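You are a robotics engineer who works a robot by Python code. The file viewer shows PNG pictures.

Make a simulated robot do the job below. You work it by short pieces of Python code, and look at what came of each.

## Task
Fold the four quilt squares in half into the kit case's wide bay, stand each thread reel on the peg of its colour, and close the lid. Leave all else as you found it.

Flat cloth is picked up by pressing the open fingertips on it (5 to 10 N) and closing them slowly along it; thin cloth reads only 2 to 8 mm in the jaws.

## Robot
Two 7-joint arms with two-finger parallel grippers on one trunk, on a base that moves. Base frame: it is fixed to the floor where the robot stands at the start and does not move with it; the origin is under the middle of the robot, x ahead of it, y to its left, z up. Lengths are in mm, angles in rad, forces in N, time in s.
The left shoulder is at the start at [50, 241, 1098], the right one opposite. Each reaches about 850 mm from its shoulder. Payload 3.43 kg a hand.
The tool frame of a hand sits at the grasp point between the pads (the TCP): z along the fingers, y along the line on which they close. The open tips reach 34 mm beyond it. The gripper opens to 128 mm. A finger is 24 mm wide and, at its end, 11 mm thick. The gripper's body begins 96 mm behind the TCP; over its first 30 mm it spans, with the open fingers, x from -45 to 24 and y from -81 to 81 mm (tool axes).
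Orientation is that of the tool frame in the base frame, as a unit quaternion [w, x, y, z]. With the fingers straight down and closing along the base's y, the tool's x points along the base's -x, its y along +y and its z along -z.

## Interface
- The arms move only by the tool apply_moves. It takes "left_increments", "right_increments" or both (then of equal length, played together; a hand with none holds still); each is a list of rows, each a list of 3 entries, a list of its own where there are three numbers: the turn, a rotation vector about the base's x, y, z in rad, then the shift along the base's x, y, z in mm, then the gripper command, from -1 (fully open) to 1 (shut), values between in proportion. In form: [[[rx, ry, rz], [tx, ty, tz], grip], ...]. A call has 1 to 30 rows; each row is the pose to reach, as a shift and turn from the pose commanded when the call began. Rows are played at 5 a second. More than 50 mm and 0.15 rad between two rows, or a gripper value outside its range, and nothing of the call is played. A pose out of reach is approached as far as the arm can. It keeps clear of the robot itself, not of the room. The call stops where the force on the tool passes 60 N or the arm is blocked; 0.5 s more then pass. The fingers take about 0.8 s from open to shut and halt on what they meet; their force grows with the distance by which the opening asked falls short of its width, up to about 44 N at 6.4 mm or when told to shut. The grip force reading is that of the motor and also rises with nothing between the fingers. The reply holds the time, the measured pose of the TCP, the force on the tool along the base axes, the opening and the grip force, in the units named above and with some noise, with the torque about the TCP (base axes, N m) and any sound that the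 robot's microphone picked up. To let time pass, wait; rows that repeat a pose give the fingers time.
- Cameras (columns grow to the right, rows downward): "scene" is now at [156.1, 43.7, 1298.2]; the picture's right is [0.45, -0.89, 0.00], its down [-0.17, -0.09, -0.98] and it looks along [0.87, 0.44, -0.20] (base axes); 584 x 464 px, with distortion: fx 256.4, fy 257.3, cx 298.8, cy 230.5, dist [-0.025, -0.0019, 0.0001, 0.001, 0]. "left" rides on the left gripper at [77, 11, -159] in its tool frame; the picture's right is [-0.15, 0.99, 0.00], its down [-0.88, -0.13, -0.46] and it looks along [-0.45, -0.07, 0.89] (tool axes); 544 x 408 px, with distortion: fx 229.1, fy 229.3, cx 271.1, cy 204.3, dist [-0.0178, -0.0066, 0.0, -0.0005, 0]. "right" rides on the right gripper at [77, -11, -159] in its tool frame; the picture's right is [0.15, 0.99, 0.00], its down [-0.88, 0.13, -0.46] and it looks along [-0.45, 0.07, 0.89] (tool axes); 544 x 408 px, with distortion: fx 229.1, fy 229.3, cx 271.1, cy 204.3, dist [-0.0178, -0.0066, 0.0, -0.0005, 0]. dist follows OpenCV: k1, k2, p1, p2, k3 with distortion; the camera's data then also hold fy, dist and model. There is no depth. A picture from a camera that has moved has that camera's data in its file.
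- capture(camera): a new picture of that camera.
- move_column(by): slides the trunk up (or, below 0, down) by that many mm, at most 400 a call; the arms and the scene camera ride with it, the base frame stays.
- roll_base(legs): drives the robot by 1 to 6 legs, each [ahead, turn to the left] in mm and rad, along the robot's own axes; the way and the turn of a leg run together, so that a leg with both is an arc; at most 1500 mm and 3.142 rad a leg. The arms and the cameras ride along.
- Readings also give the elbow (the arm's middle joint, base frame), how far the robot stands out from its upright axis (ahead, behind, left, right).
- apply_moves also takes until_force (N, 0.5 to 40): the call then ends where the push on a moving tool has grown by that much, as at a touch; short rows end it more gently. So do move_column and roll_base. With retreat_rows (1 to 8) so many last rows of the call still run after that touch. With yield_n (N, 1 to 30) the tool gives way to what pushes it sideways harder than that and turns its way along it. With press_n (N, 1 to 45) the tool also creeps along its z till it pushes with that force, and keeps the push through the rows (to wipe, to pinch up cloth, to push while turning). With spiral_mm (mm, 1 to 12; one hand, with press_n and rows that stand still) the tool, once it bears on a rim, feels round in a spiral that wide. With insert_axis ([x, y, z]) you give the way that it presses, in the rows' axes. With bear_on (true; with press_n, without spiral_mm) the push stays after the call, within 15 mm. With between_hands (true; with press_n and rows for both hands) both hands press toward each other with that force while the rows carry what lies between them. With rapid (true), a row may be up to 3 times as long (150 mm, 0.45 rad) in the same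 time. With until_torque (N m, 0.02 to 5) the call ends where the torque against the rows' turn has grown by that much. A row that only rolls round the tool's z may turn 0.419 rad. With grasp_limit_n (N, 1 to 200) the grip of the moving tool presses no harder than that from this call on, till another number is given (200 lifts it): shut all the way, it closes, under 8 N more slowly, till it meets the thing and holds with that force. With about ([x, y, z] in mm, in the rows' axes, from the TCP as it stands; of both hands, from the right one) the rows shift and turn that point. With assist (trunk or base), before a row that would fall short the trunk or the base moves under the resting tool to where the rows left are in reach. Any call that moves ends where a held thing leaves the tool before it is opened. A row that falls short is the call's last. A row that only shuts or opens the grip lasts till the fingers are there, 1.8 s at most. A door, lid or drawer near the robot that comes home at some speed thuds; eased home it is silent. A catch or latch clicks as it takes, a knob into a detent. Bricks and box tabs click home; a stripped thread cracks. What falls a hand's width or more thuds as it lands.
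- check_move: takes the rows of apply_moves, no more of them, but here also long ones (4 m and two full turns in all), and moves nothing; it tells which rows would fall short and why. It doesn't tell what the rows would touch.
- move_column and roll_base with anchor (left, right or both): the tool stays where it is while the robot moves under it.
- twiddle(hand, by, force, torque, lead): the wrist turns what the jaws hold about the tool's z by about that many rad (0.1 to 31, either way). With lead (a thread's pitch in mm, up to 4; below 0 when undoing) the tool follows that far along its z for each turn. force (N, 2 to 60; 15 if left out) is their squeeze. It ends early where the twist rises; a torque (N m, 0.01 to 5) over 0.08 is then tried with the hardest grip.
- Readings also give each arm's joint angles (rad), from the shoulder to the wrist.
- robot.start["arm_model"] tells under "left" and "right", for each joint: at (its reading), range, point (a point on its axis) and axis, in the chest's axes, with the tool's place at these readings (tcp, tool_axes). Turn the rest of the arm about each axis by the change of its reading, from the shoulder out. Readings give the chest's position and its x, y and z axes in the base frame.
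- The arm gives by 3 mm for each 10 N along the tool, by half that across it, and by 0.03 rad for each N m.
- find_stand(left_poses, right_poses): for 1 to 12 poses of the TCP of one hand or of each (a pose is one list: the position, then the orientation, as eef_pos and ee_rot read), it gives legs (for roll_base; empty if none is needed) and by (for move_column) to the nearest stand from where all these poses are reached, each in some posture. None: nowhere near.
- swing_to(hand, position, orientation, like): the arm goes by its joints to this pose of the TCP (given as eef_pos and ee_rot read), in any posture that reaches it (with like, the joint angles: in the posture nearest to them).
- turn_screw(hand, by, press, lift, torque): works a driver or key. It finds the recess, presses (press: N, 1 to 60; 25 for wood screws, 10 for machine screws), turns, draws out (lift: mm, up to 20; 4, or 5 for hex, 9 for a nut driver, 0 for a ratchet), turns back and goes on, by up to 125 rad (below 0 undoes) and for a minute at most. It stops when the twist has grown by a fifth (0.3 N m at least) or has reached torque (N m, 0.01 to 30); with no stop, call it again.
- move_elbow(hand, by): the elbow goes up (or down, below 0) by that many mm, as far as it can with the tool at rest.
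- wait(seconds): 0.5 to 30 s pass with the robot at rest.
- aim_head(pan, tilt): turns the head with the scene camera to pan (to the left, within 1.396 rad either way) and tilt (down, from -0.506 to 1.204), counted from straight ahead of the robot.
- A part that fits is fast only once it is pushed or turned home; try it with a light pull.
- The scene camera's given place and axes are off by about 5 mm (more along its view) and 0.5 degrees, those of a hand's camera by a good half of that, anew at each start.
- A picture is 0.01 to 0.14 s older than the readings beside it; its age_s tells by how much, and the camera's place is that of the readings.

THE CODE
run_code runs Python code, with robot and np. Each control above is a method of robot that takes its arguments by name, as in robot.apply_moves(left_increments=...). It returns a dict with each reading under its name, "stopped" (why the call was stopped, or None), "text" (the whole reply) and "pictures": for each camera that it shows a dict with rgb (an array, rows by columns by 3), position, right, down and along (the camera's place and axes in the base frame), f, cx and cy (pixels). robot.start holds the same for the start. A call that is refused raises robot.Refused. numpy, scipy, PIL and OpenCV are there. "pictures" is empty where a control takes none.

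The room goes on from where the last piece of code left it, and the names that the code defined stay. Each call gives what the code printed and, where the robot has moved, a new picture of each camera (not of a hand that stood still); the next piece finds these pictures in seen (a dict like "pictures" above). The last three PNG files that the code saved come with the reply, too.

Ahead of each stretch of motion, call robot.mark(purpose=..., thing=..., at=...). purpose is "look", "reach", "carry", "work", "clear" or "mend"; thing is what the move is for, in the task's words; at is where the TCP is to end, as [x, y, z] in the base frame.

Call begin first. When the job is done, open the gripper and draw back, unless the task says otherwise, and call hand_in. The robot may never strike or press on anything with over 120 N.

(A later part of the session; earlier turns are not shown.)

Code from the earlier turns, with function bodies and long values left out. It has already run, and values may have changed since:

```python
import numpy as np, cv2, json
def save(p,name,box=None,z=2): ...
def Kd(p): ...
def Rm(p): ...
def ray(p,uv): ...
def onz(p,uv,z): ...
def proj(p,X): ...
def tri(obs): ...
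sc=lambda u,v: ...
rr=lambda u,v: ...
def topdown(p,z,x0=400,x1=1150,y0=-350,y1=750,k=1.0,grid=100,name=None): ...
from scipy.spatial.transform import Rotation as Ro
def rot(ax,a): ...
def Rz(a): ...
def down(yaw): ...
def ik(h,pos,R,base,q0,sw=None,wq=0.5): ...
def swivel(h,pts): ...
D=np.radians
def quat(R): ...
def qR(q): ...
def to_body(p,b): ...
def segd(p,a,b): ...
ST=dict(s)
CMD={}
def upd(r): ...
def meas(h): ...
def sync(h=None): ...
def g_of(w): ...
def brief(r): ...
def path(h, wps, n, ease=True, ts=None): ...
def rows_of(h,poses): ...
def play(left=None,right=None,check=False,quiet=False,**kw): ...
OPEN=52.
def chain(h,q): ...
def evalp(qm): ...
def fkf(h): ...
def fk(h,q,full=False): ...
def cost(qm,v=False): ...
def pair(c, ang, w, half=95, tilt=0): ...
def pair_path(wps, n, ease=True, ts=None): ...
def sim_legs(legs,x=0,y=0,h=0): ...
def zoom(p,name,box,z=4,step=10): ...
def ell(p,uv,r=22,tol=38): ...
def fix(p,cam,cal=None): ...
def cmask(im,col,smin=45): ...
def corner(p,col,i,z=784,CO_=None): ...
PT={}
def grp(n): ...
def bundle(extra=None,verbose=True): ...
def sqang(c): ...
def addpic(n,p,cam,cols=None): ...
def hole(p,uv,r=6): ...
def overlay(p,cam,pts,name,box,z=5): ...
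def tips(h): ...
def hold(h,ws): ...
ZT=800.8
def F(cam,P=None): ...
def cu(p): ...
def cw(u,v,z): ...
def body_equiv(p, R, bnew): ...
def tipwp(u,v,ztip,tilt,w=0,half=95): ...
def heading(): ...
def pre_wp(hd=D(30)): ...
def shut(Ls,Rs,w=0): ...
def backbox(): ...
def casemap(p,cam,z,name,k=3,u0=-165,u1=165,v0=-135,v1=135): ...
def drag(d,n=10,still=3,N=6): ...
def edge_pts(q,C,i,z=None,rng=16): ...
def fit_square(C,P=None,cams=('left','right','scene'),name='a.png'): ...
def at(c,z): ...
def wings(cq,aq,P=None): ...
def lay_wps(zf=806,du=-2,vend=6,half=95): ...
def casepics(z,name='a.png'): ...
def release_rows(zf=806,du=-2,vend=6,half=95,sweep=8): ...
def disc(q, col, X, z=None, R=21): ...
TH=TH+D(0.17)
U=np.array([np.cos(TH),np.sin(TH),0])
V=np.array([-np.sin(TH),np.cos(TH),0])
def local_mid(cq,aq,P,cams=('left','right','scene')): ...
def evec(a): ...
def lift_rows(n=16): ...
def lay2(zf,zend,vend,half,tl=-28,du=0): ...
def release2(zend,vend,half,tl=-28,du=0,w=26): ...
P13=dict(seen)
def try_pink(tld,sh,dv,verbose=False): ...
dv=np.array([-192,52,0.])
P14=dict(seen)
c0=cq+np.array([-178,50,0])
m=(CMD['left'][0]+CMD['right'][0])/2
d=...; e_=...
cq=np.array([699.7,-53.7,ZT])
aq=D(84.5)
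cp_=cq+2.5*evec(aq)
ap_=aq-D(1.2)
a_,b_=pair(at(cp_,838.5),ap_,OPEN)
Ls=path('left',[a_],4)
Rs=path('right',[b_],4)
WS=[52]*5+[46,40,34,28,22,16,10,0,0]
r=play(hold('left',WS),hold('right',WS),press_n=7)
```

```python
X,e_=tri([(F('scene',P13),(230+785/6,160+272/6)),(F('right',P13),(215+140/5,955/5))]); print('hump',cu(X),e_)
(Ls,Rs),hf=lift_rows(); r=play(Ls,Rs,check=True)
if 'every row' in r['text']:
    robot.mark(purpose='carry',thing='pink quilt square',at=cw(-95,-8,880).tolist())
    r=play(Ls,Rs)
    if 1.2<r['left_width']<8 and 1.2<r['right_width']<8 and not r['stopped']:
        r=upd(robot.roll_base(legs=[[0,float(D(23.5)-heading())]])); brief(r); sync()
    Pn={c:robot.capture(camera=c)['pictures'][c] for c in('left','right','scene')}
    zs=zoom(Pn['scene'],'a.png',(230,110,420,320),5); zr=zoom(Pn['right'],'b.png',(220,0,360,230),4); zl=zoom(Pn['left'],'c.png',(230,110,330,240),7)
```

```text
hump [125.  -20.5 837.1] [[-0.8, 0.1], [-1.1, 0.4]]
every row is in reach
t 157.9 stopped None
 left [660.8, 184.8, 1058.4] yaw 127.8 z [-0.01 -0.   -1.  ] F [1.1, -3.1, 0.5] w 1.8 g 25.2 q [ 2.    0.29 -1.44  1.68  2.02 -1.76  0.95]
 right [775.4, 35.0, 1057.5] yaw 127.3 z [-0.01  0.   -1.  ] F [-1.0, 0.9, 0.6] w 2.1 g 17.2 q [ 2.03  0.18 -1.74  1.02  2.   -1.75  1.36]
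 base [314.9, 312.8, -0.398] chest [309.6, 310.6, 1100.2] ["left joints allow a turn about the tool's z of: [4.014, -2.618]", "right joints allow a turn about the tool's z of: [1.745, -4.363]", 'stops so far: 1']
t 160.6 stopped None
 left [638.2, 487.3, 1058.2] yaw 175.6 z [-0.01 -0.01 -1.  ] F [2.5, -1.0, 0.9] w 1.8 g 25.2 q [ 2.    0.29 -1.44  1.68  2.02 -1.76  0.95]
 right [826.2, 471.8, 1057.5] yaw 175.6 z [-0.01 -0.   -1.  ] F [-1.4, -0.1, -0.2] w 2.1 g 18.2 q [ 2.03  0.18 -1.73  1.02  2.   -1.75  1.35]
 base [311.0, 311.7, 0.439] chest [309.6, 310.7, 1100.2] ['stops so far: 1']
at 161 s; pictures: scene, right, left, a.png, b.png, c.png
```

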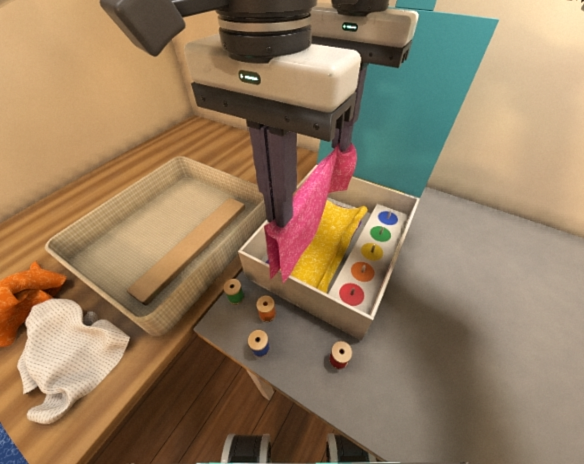

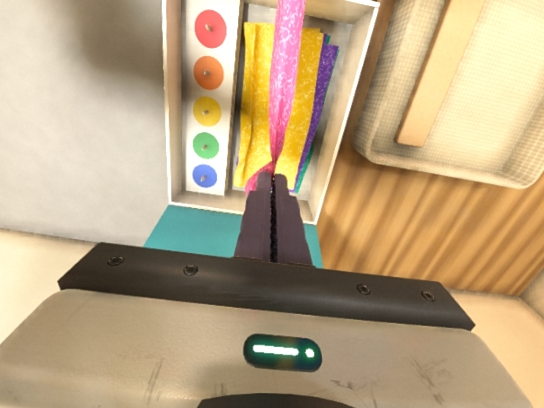

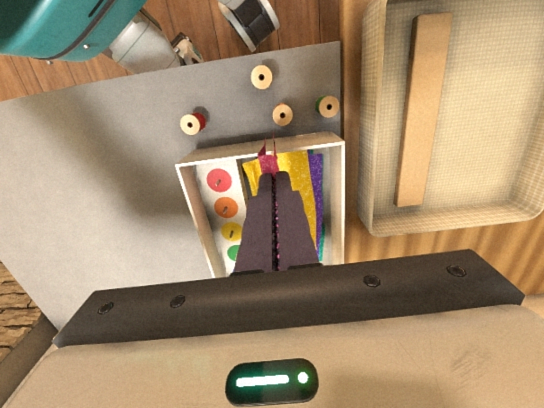

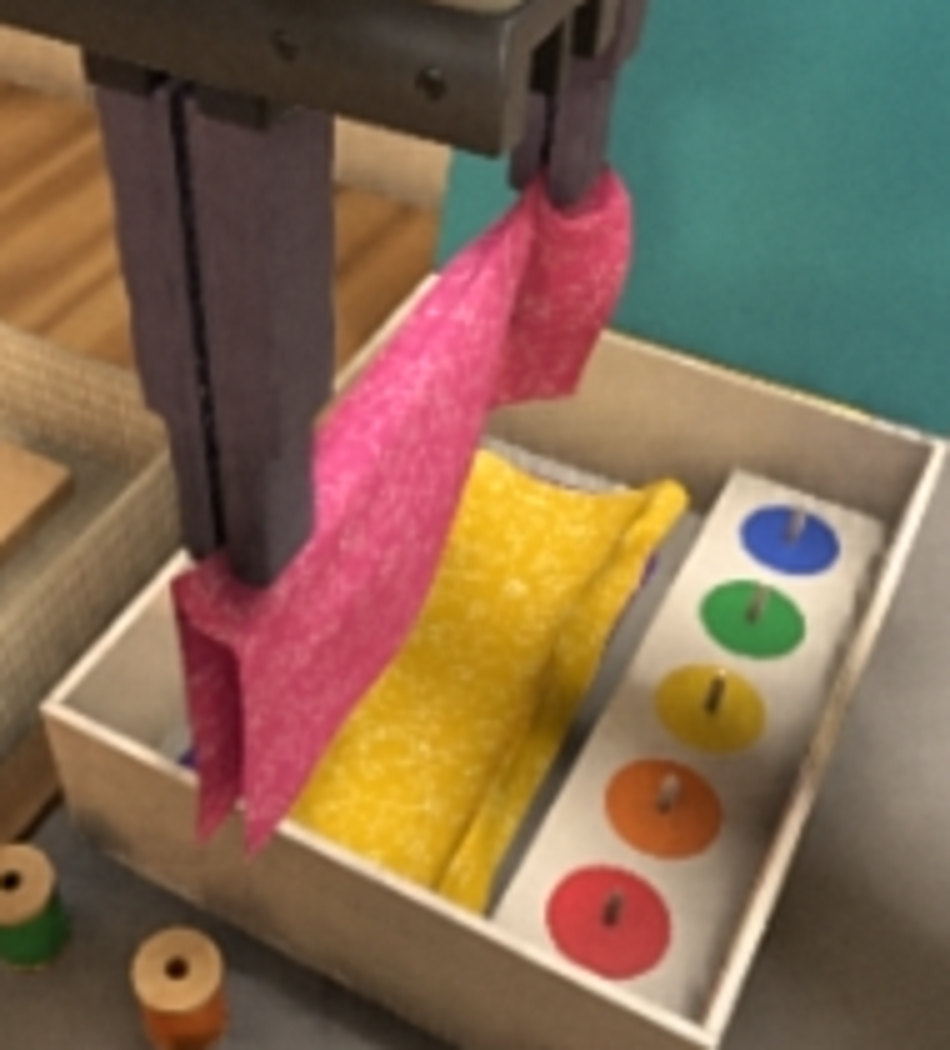

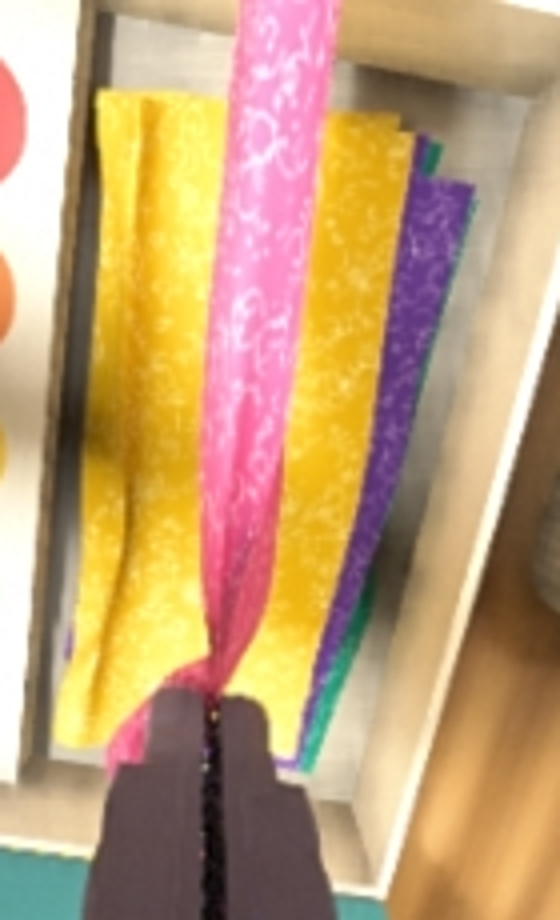

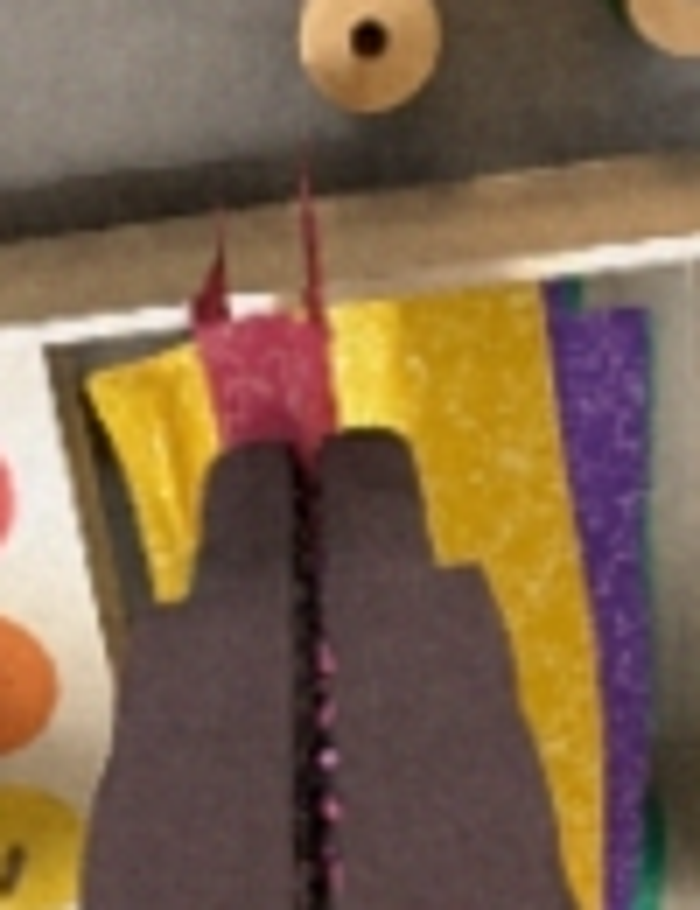

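```python
Ls,Rs=shut(*pair_path(lay2(819,846,4,hf,-28),24,ts=[.24,.48,.62,.84,1])); r=play(Ls,Rs,check=True)
if 'every row' in r['text']:
    robot.mark(purpose='carry',thing='pink quilt square',at=Ls[-1][0].tolist())
    r=play(Ls,Rs); print(cu(meas('left')[0]),cu(meas('right')[0])); Pn=casepics(824)
```

```text
every row is in reach
t 167.1 stopped None
 left [692.5, 444.1, 876.1] yaw 174.8 z [ 0.04  0.47 -0.88] F [4.0, 0.2, 2.6] w 1.8 g 25.2 q [ 1.79 -0.22 -1.83  1.46  1.61 -1.73  1.1 ]
 right [879.4, 427.5, 876.0] yaw 174.8 z [ 0.04  0.47 -0.88] F [-2.5, -0.7, 0.8] w 2.1 g 17.8 q [ 1.67  0.73 -1.77  1.57  1.78 -0.97  1.3 ]
 base [311.0, 311.8, 0.439] chest [309.6, 310.9, 1100.2] ["left joints allow a turn about the tool's z of: [4.014, -1.92]", "right joints allow a turn about the tool's z of: [1.745, -4.189]", 'stops so far: 1']
[-93.8 -11.8 876.1] [ 93.9 -11.8 876. ]
at 167 s; pictures: scene, right, left, a.png
```

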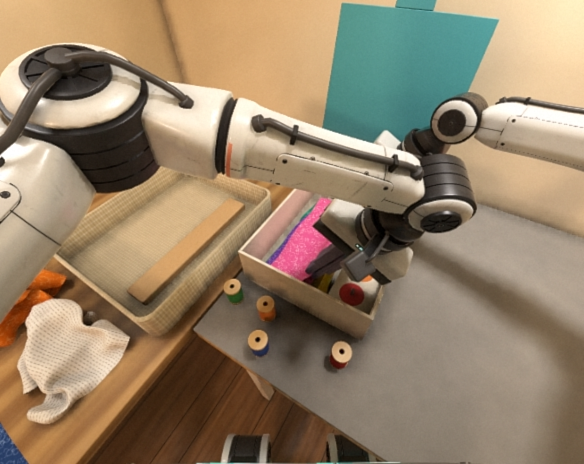

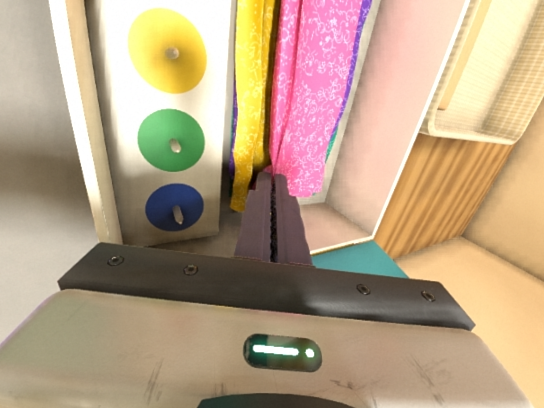

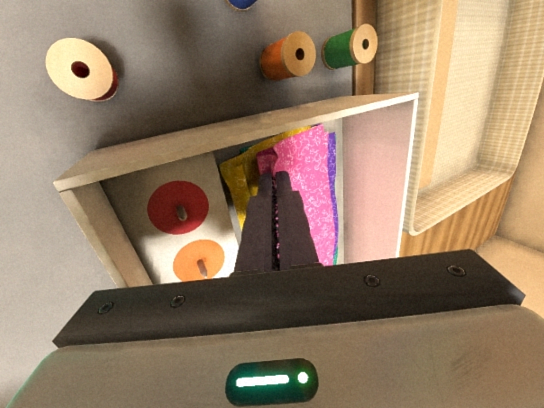

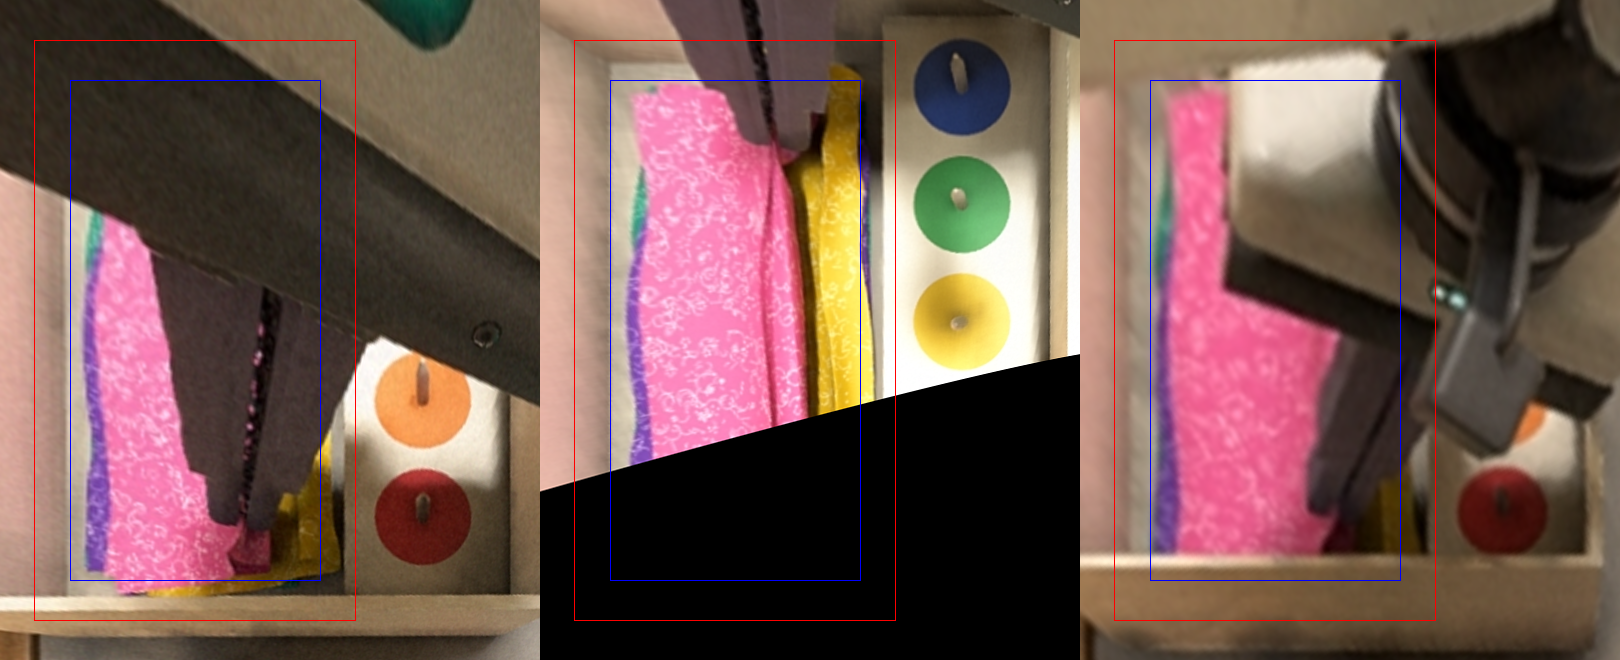

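```python
Ls,Rs=release2(846,4,hf)
Ls=Ls[:-3]; Rs=Rs[:-3]
keep={h:list(CMD[h]) for h in CMD}; CMD['left']=list(Ls[-1]); CMD['right']=list(Rs[-1])
cpn=np.array(ST['chest position']); park=at(cpn+Rz(heading())@[230,400,0],1030)
Ls2=path('left',[(cw(-170,60,1020),down(TH+np.pi),OPEN),(park,down(TH+np.pi+D(25)),OPEN)],13,ease=False,ts=[.25,1])
Rs2=path('right',[(cw(20,10,1005),down(TH+np.pi),OPEN),(cw(0,10,1005),down(TH+np.pi),OPEN)],13,ease=False,ts=[.3,1])
CMD.update(keep)
LL,RR=Ls+Ls2,Rs+Rs2; r=play(LL,RR,check=True)
print([round(float(np.linalg.norm(LL[i+1][0]-LL[i][0]))) for i in range(len(LL)-1)])
# dry run of the right hand's reel grasps, with the left parked
Rd=down(TH+np.pi)
for k in('blue','green','orange','red'):
    seq=[(at(PT['r_'+k],960),Rd,OPEN),(at(PT['r_'+k],856),Rd,OPEN)]
    r=robot.check_move(left_increments=rows_of('left',[LL[-1]]*3),right_increments=rows_of('right',[RR[-1]]+seq)); print(k,r['text'][:250])
```

```text
left hand would fall short: row 22, 23 (row 22: joint 6 at its end (1 is at the shoulder); short by 7.0 mm and 0.017 rad; another posture of the arm reaches the last pose; with assist the robot looks for a place from which the rows are in reach)
[0, 7, 9, 11, 15, 19, 20, 19, 16, 29, 30, 30, 31, 32, 34, 35, 37, 38, 40, 42, 43, 45]
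blue left hand would fall short: row 1, 2, 3 (row 1: joint 6 at its end (1 is at the shoulder); short by 56.0 mm and 0.07 rad; another posture of the arm reaches the last pose; with assist the robot looks for a place from which the rows are in reach)
green left hand would fall short: row 1, 2, 3 (row 1: joint 6 at its end (1 is at the shoulder); short by 56.0 mm and 0.07 rad; another posture of the arm reaches the last pose; with assist the robot looks for a place from which the rows are in reach)
orange left hand would fall short: row 1, 2, 3 (row 1: joint 6 at its end (1 is at the shoulder); short by 56.0 mm and 0.07 rad; another posture of the arm reaches the last pose; with assist the robot looks for a place from which the rows are in reach)
red left hand would fall short: row 1, 2, 3 (row 1: joint 6 at its end (1 is at the shoulder); short by 56.0 mm and 0.07 rad; another posture of the arm reaches the last pose; with assist the robot looks for a place from which the rows are in reach)
at 167 s; pictures: scene
```

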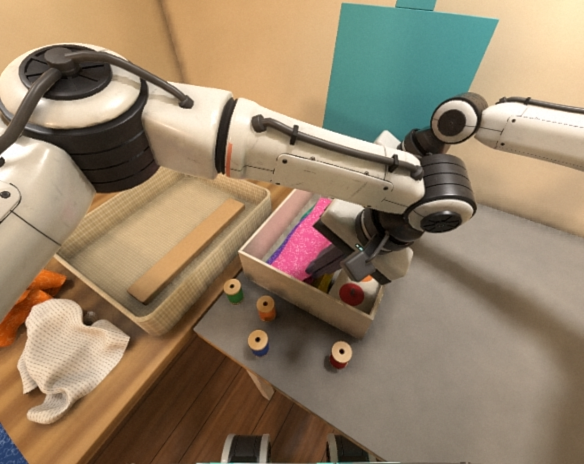

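```python
keep={h:list(CMD[h]) for h in CMD}; CMD['left']=list(Ls[-1]); CMD['right']=list(Rs[-1])
park=at(cpn+Rz(heading())@[360,400,0],1015); ya=TH+np.pi+D(20); Rpark=rot([-np.sin(ya),np.cos(ya),0],D(20))@down(ya); print(Rpark[:,2])
Ls2=path('left',[(cw(-150,60,1005),down(TH+np.pi),OPEN),(park,Rpark,OPEN)],11,ease=False,ts=[.3,1])
Rs2=path('right',[(cw(20,10,1005),down(TH+np.pi),OPEN),(cw(0,10,1005),down(TH+np.pi),OPEN)],11,ease=False,ts=[.3,1])
CMD.update(keep)
LL,RR=Ls+Ls2,Rs+Rs2; r=play(LL,RR,check=True)
print([round(float(np.linalg.norm(LL[i+1][0]-LL[i][0]))) for i in range(len(LL)-1)])
for k in('blue','green','orange','red'):
    seq=[(at(PT['r_'+k],960),Rd,OPEN),(at(PT['r_'+k],856),Rd,OPEN)]
    r=robot.check_move(left_increments=rows_of('left',LL+[LL[-1]]*2),right_increments=rows_of('right',RR+seq)); print(k,r['text'][:250])
```

```text
[ 0.33  0.09 -0.94]
every row is in reach
[0, 7, 9, 11, 15, 19, 20, 19, 16, 20, 24, 27, 31, 35, 39, 43, 47, 51, 55, 59]
blue every row is in reach
green every row is in reach
orange every row is in reach
red every row is in reach
at 167 s; pictures: scene
```

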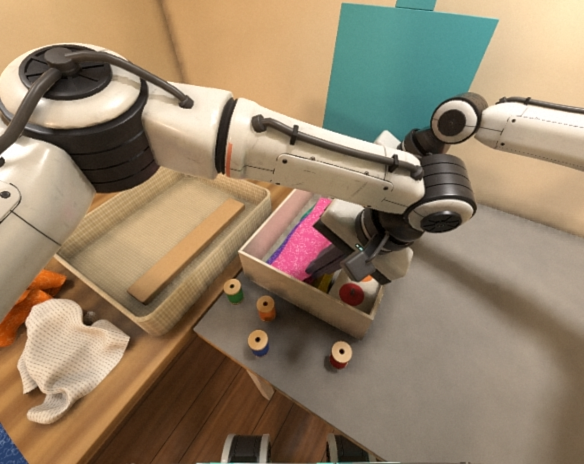

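```python
def flow(h,wps,vmax=40,acc=9,v0=0,v1=0,n=None):
    dense=path(h,wps,400,ease=False); dense=[tuple(CMD[h])]+dense
    ds=[max(np.linalg.norm(b[0]-a[0]),330*np.linalg.norm(Ro.from_matrix(b[1]@a[1].T).as_rotvec()),1e-6) for a,b in zip(dense,dense[1:])]
    S_=np.r_[0,np.cumsum(ds)]; v=np.minimum(vmax,np.minimum(np.sqrt(max(v0,4)**2+2*acc*S_),np.sqrt(max(v1,3)**2+2*acc*(S_[-1]-S_))))
    T_=np.r_[0,np.cumsum(np.array(ds)*2/(v[1:]+v[:-1]))]; n=n or int(np.ceil(T_[-1]))
    return [dense[min(400,int(np.searchsorted(T_,T_[-1]*(i+1)/n-1e-9)))] for i in range(n)]
def pad(A,B):
    n=max(len(A),len(B)); return A+[A[-1]]*(n-len(A)),B+[B[-1]]*(n-len(B))
keep={h:list(CMD[h]) for h in CMD}; CMD['left']=list(Ls[-1]); CMD['right']=list(Rs[-1])
Ls2=flow('left',[(cw(-150,60,1005),Rd,OPEN),(park,Rpark,OPEN)],v0=18)
Rs2=flow('right',[(cw(45,10,1008),Rd,OPEN)],v0=14,vmax=14)
CMD.update(keep)
LL,RR=pad(Ls+Ls2,Rs+Rs2); print(len(LL)); r=play(LL,RR,check=True)
if 'every row' in r['text']:
    robot.mark(purpose='clear',thing='pink quilt square',at=RR[-1][0].tolist())
    r=play(LL,RR); Pn=casepics(826); zs=zoom(Pn['scene'],'b.png',(230,160,430,340),6); zr=zoom(Pn['right'],'c.png',(215,0,375,205),5)
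```

```text
24
every row is in reach
t 172.8 stopped None
 left [466.4, 825.9, 1014.7] yaw -164.9 z [ 0.33  0.09 -0.94] F [1.8, 0.2, 1.5] w 50.7 g 0.1 q [ 1.79  1.64 -1.27  2.18  1.73 -1.68  0.39]
 right [832.5, 453.7, 1007.8] yaw 174.8 z [ 0.  0. -1.] F [1.0, 0.7, -0.4] w 51.2 g 0.0 q [ 1.97  0.29 -1.76  1.2   1.94 -1.64  1.42]
 base [311.0, 311.8, 0.439] chest [309.5, 310.9, 1100.9] ["left joints allow a turn about the tool's z of: [3.316, -2.618]", "right joints allow a turn about the tool's z of: [1.92, -4.363]", 'stops so far: 1']
at 173 s; pictures: scene, right, left, a.png, b.png, c.png
```

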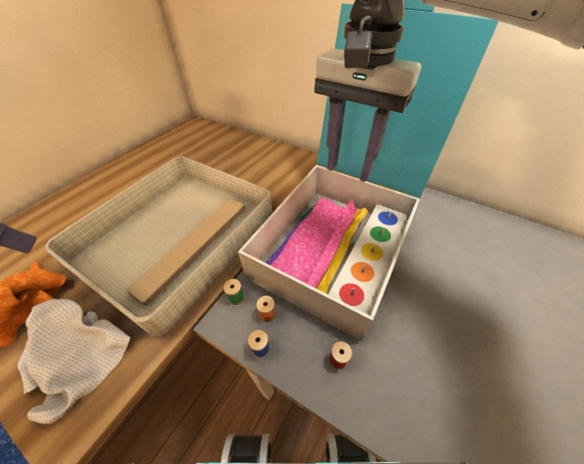

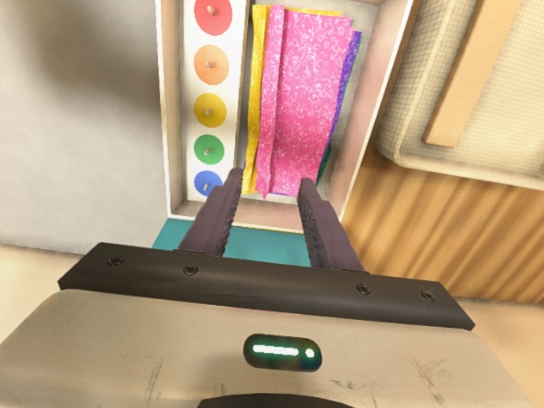

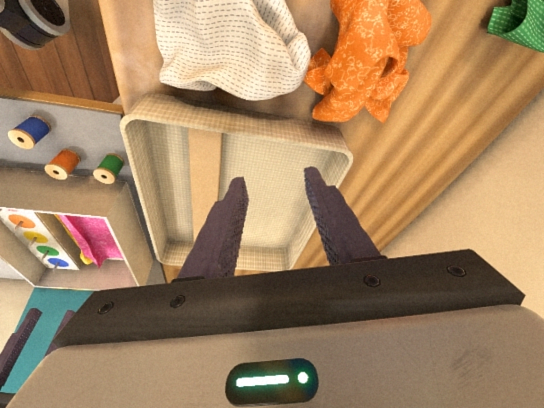

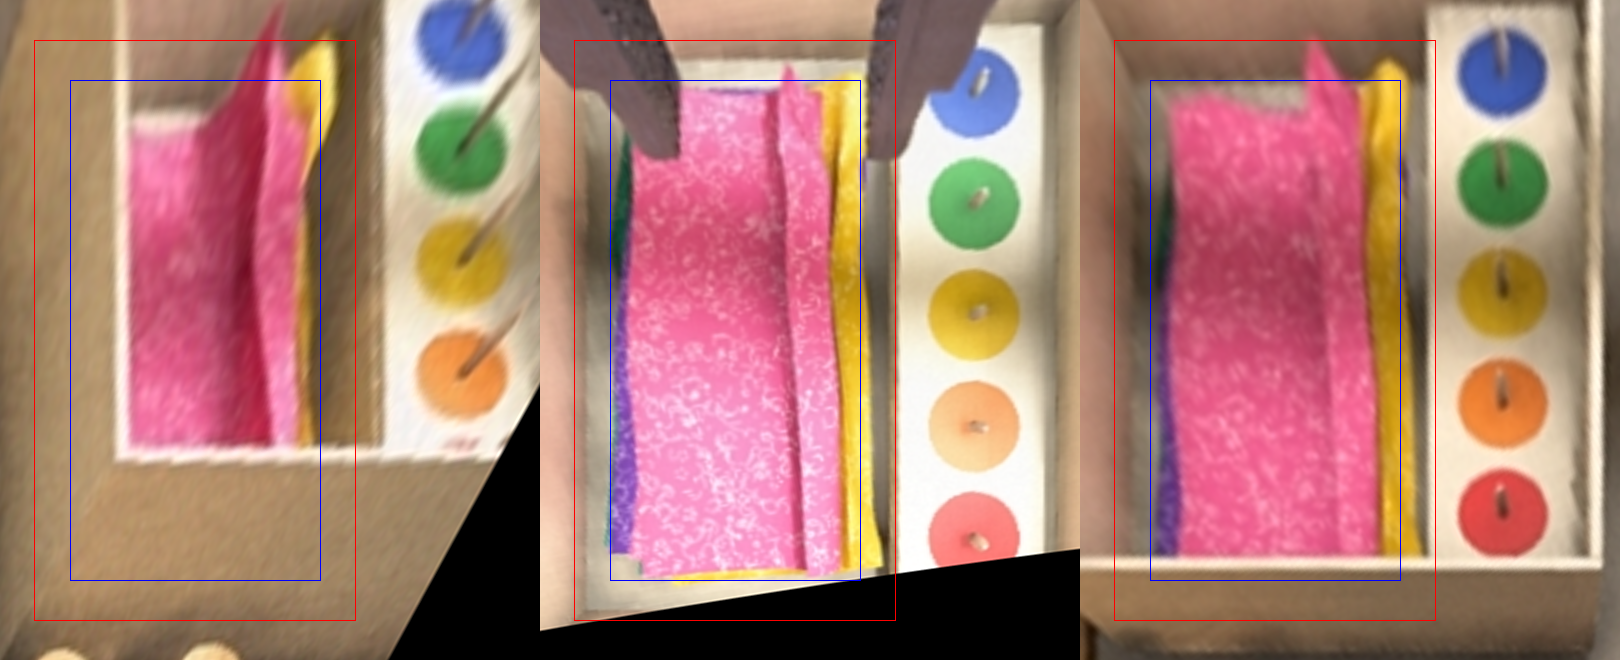

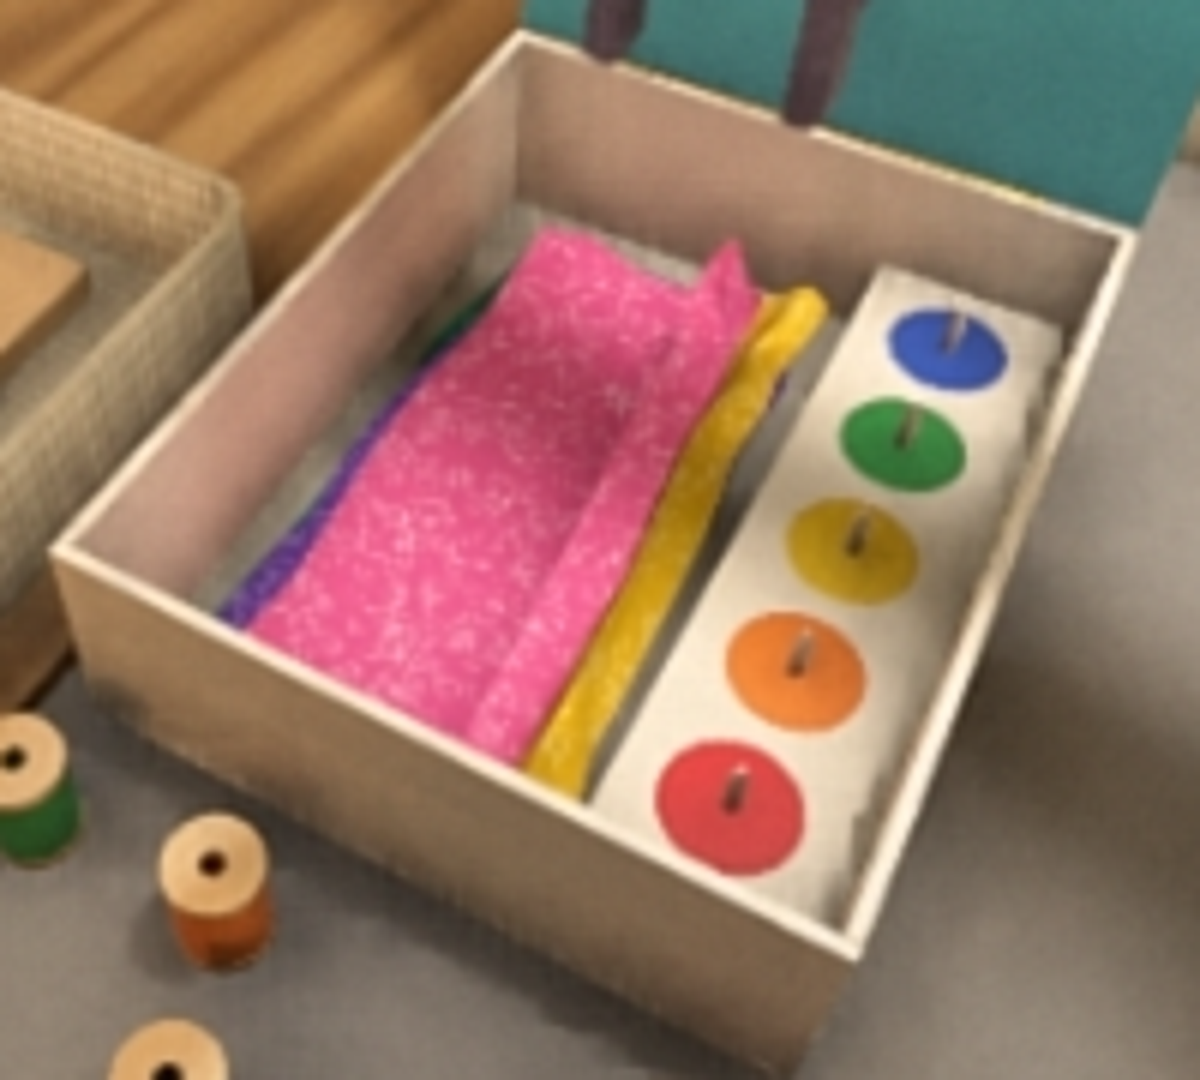

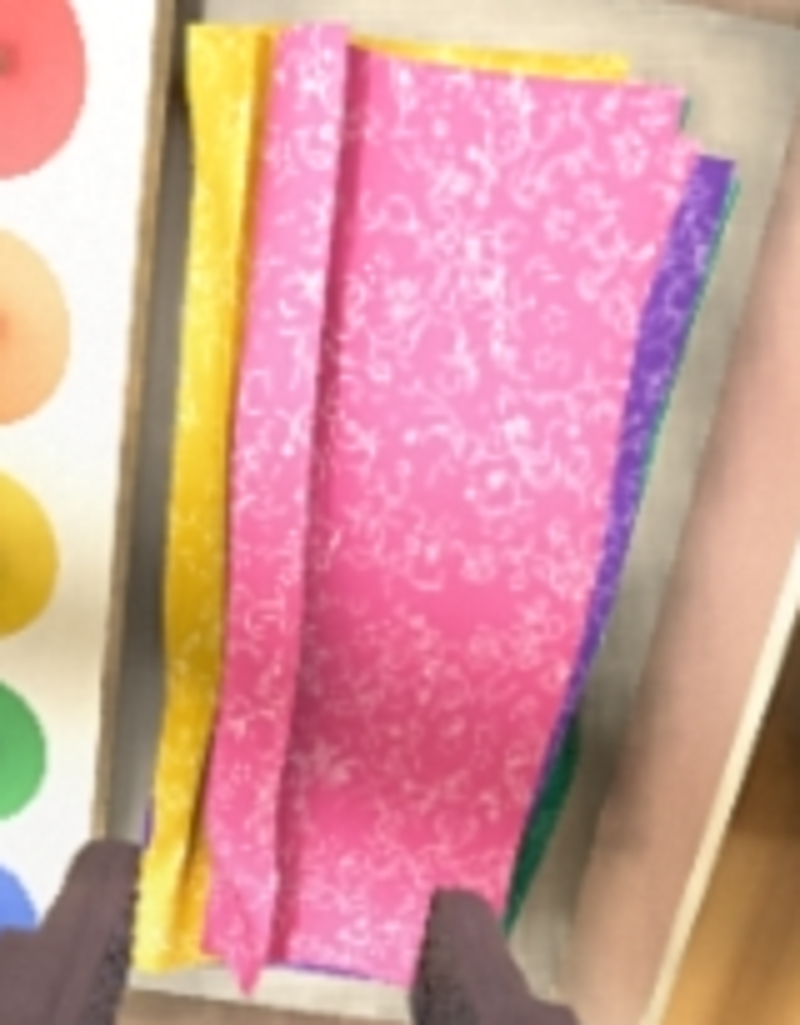

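```python
P15=dict(seen); s_,l_,r_=F('scene',P15),F('left',P15),F('right',P15)
zl=zoom(P15['left'],'a.png',(0,190,140,300),9)
def stereo(uv_r,half=7):
    # height along the right camera's ray by matching the texture in the other two cameras
    best=[]
    for z in np.arange(808,866,1.):
        X=onz(r_,uv_r,z); g=np.arange(-half,half+.1,1.); A,B=np.meshgrid(np.arange(-20,20.1,1.),g); pts=X+A.ravel()[:,None]*U+B.ravel()[:,None]*V
        v=[]
        for q in(r_,s_):
            uv=proj(q,pts).astype('f4'); im=cv2.GaussianBlur(q['rgb'][...,1].astype('f4'),(0,0),.9 if q is r_ else .3); a=cv2.remap(im,uv[:,:1],uv[:,1:],cv2.INTER_CUBIC).reshape(A.shape); a=a-cv2.GaussianBlur(a,(0,0),5); v.append(a/np.linalg.norm(a))
        best.append(((v[0]*v[1]).sum(),z))
    c,z=max(best); return cu(onz(r_,uv_r,z)),round(float(c),2)
for row in(150,400,650,850):
    k=row/1025; xs=[310-75*k,380-65*k,450-65*k,600-150*k]
    print([stereo(zr(x,row)) for x in xs])
print('apex far',cu(tri([(s_,zs(733,240)),(r_,zr(250,993))])[0]))
```

```text
[(array([-95.6,  -6.2, 835. ]), 0.72), (array([-98. ,  10.6, 836. ]), 0.51), (array([-100.9,   27.3,  834. ]), 0.68), (array([-105.1,   59.2,  838. ]), 0.62)]
[(array([-42.4,  -2.8, 833. ]), 0.69), (array([-45.1,  15.9, 838. ]), 0.36), (array([-48.8,  36.5, 811. ]), 0.9), (array([-53.7,  68.6, 811. ]), 0.84)]
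[(array([ 20.4,   1.2, 834. ]), 0.72), (array([ 20.6,  24.2, 812. ]), 0.53), (array([ 17.8,  45.3, 810. ]), 0.8), (array([ 13.2,  73.8, 812. ]), 0.83)]
[(array([ 77.9,   4.9, 839. ]), 0.59), (array([ 83.7,  30.8, 811. ]), 0.72), (array([ 80. ,  53.3, 812. ]), 0.86), (array([ 76.2,  79. , 812. ]), 0.62)]
apex far [120.5  12.1 848.5]
at 173 s; pictures: a.png
```

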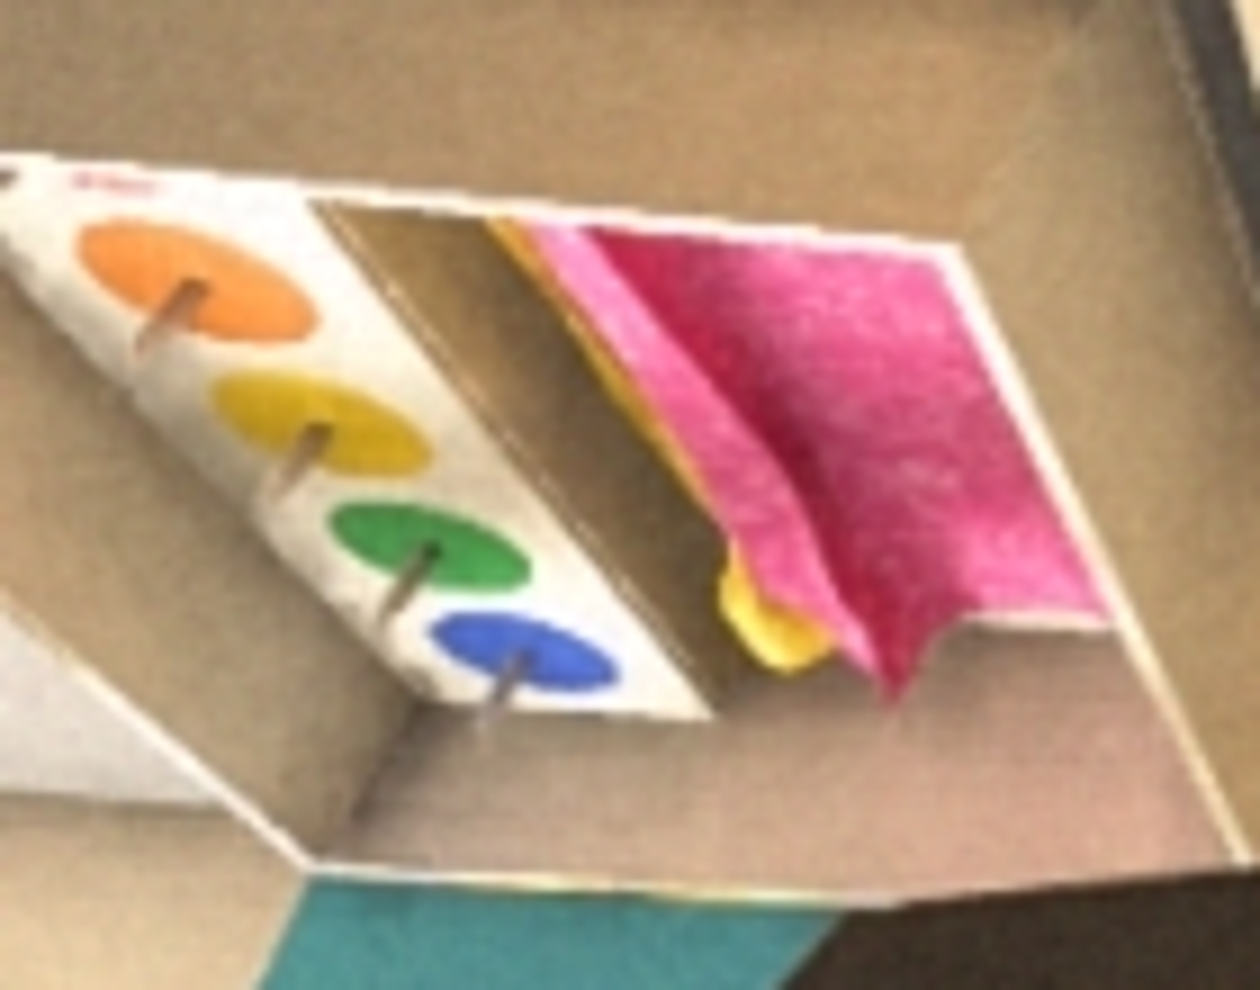

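```python
def tp(u,v,ztip,w=0): return (cw(u,v,ztip+34),Rd,w)
A=flow('right',[tp(70,34,900,0),tp(75,26,848,0)],vmax=30,v1=8)
A=[(p,R,max(0,51-17*(i+1))) for i,(p,R,w) in enumerate(A)]
B=[tp(75,v,z) for v,z in((21,840),(14,834),(7,829),(0,825),(-7,821),(-13,818),(-15,816.5),(-15,816.5),(-16,826),(-14,845),(-5,865))]
robot.mark(purpose='work',thing='pink quilt square',at=B[6][0].tolist())
r=play(right=A+B,check=True)
if 'every row' in r['text']:
    r=play(right=A+B); Pn=casepics(820); zs=zoom(Pn['scene'],'b.png',(230,160,430,340),6)
```

```text
every row is in reach
t 176.7 stopped None
 left [466.5, 825.6, 1014.8] yaw -165.1 z [ 0.33  0.09 -0.94] F [1.6, 0.5, 1.7] w 50.7 g 0.0 q [ 1.8   1.64 -1.27  2.17  1.73 -1.68  0.39]
 right [861.1, 435.8, 899.4] yaw 175.0 z [ 0.  0. -1.] F [-0.6, -1.1, -0.9] w 0.0 g 30.8 q [ 1.81  0.35 -1.86  1.25  1.85 -1.45  1.37]
 base [311.0, 311.8, 0.439] chest [309.4, 310.9, 1100.0] ["right joints allow a turn about the tool's z of: [1.745, -4.363]", 'stops so far: 1']
at 177 s; pictures: scene, right, a.png, b.png
```

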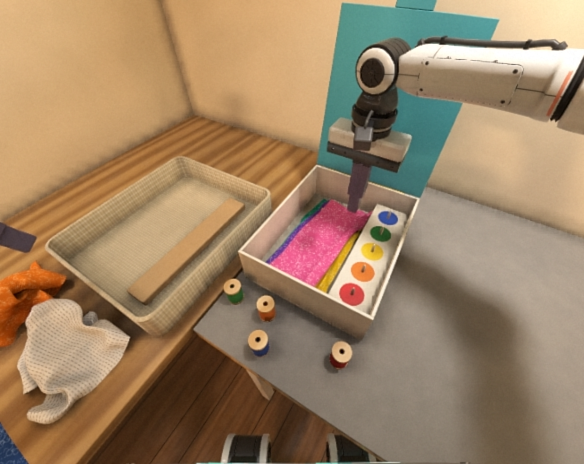

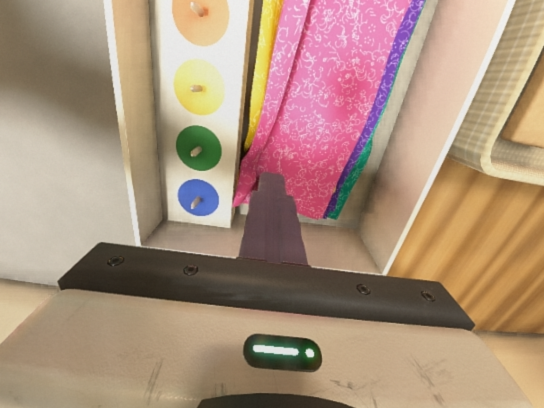

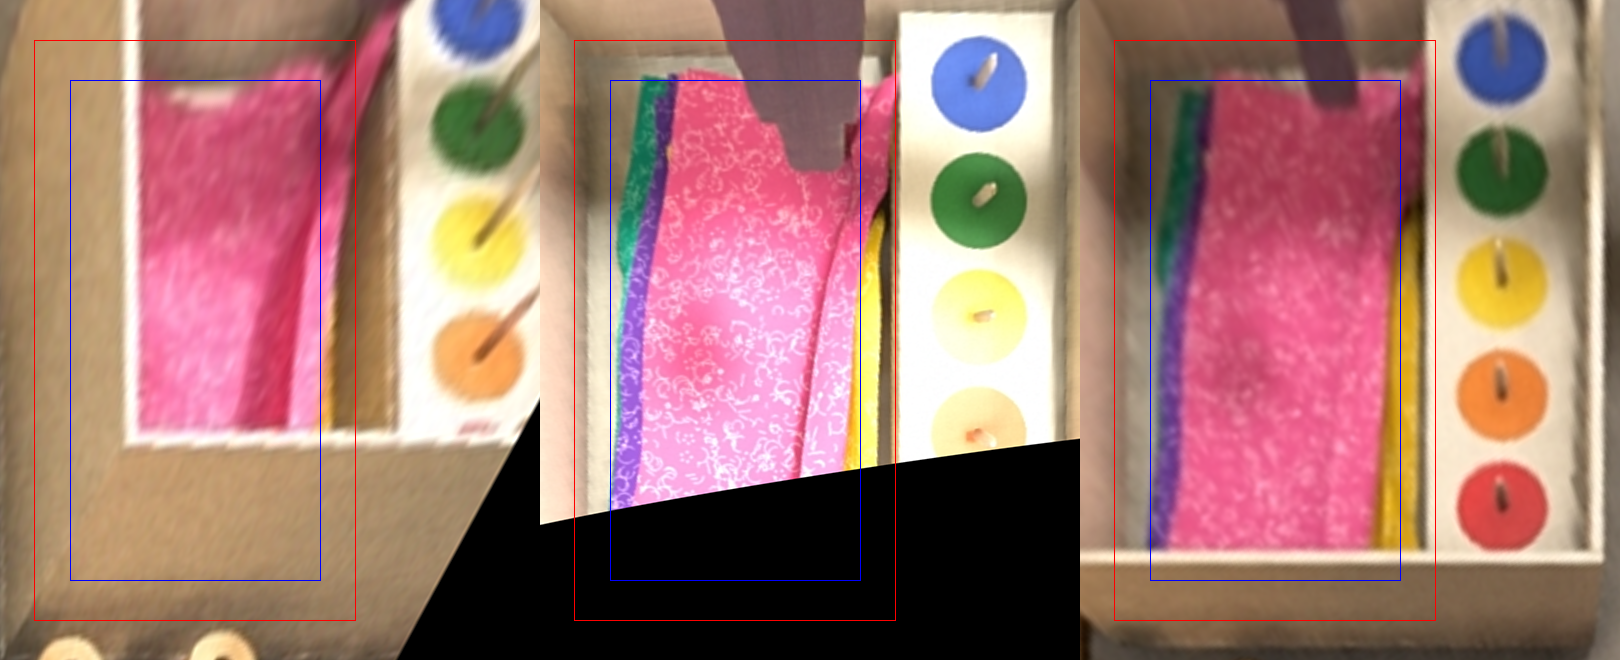

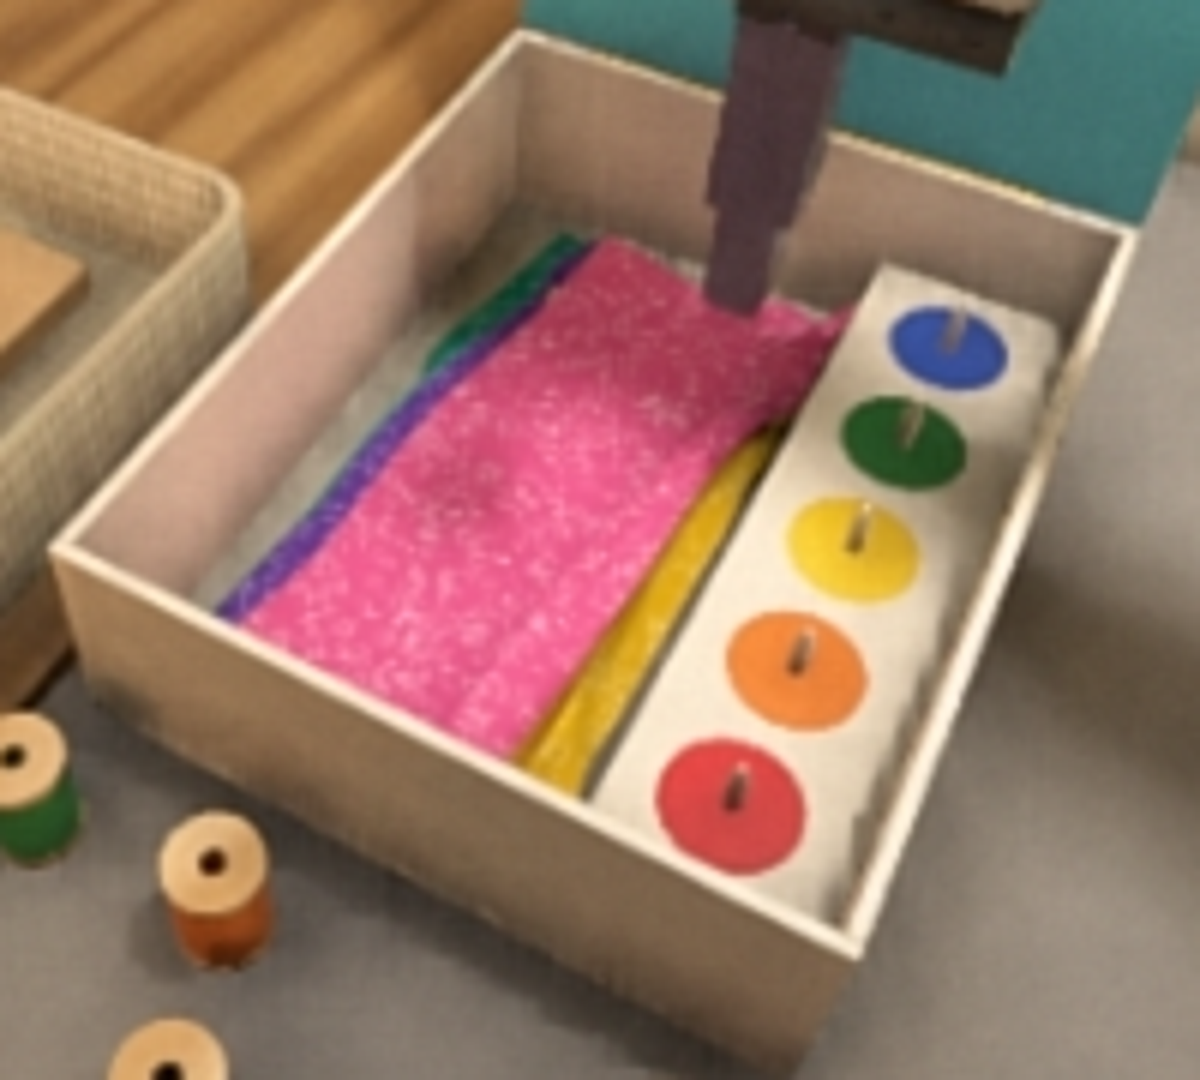

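```python
P16=dict(seen); s_,r_=F('scene',P16),F('right',P16); Lx=robot.capture(camera='left')['pictures']['left']; l_=fix(Lx,'left')
zl=zoom(Lx,'a.png',(0,190,140,300),9); zr=zoom(P16['right'],'b.png',(200,0,440,235),4); zs=zoom(P16['scene'],'c.png',(265,190,395,300),9)
for u in(-40,0,40):
    print([stereo(proj(r_,cw(u,v,z))[0]) for v,z in((-30,825),(-8,833),(30,812),(60,812))])
```

```text
[(array([-40.5, -30.2, 822. ]), 0.94), (array([-40.3,  -7.9, 831. ]), 0.44), (array([-40.1,  30.2, 811. ]), 0.79), (array([-40.1,  60.3, 811. ]), 0.83)]
[(array([  0. , -30.1, 824. ]), 0.96), (array([  0.,  -8., 832.]), 0.29), (array([  0. ,  30.4, 810. ]), 0.75), (array([  0. ,  60.3, 811. ]), 0.74)]
[(array([ 39.6, -29.9, 827. ]), 0.87), (array([ 39.4,  -8.1, 836. ]), 0.48), (array([ 40.2,  30.2, 811. ]), 0.61), (array([ 40.2,  60.3, 811. ]), 0.74)]
at 177 s; pictures: a.png, b.png, c.png
```

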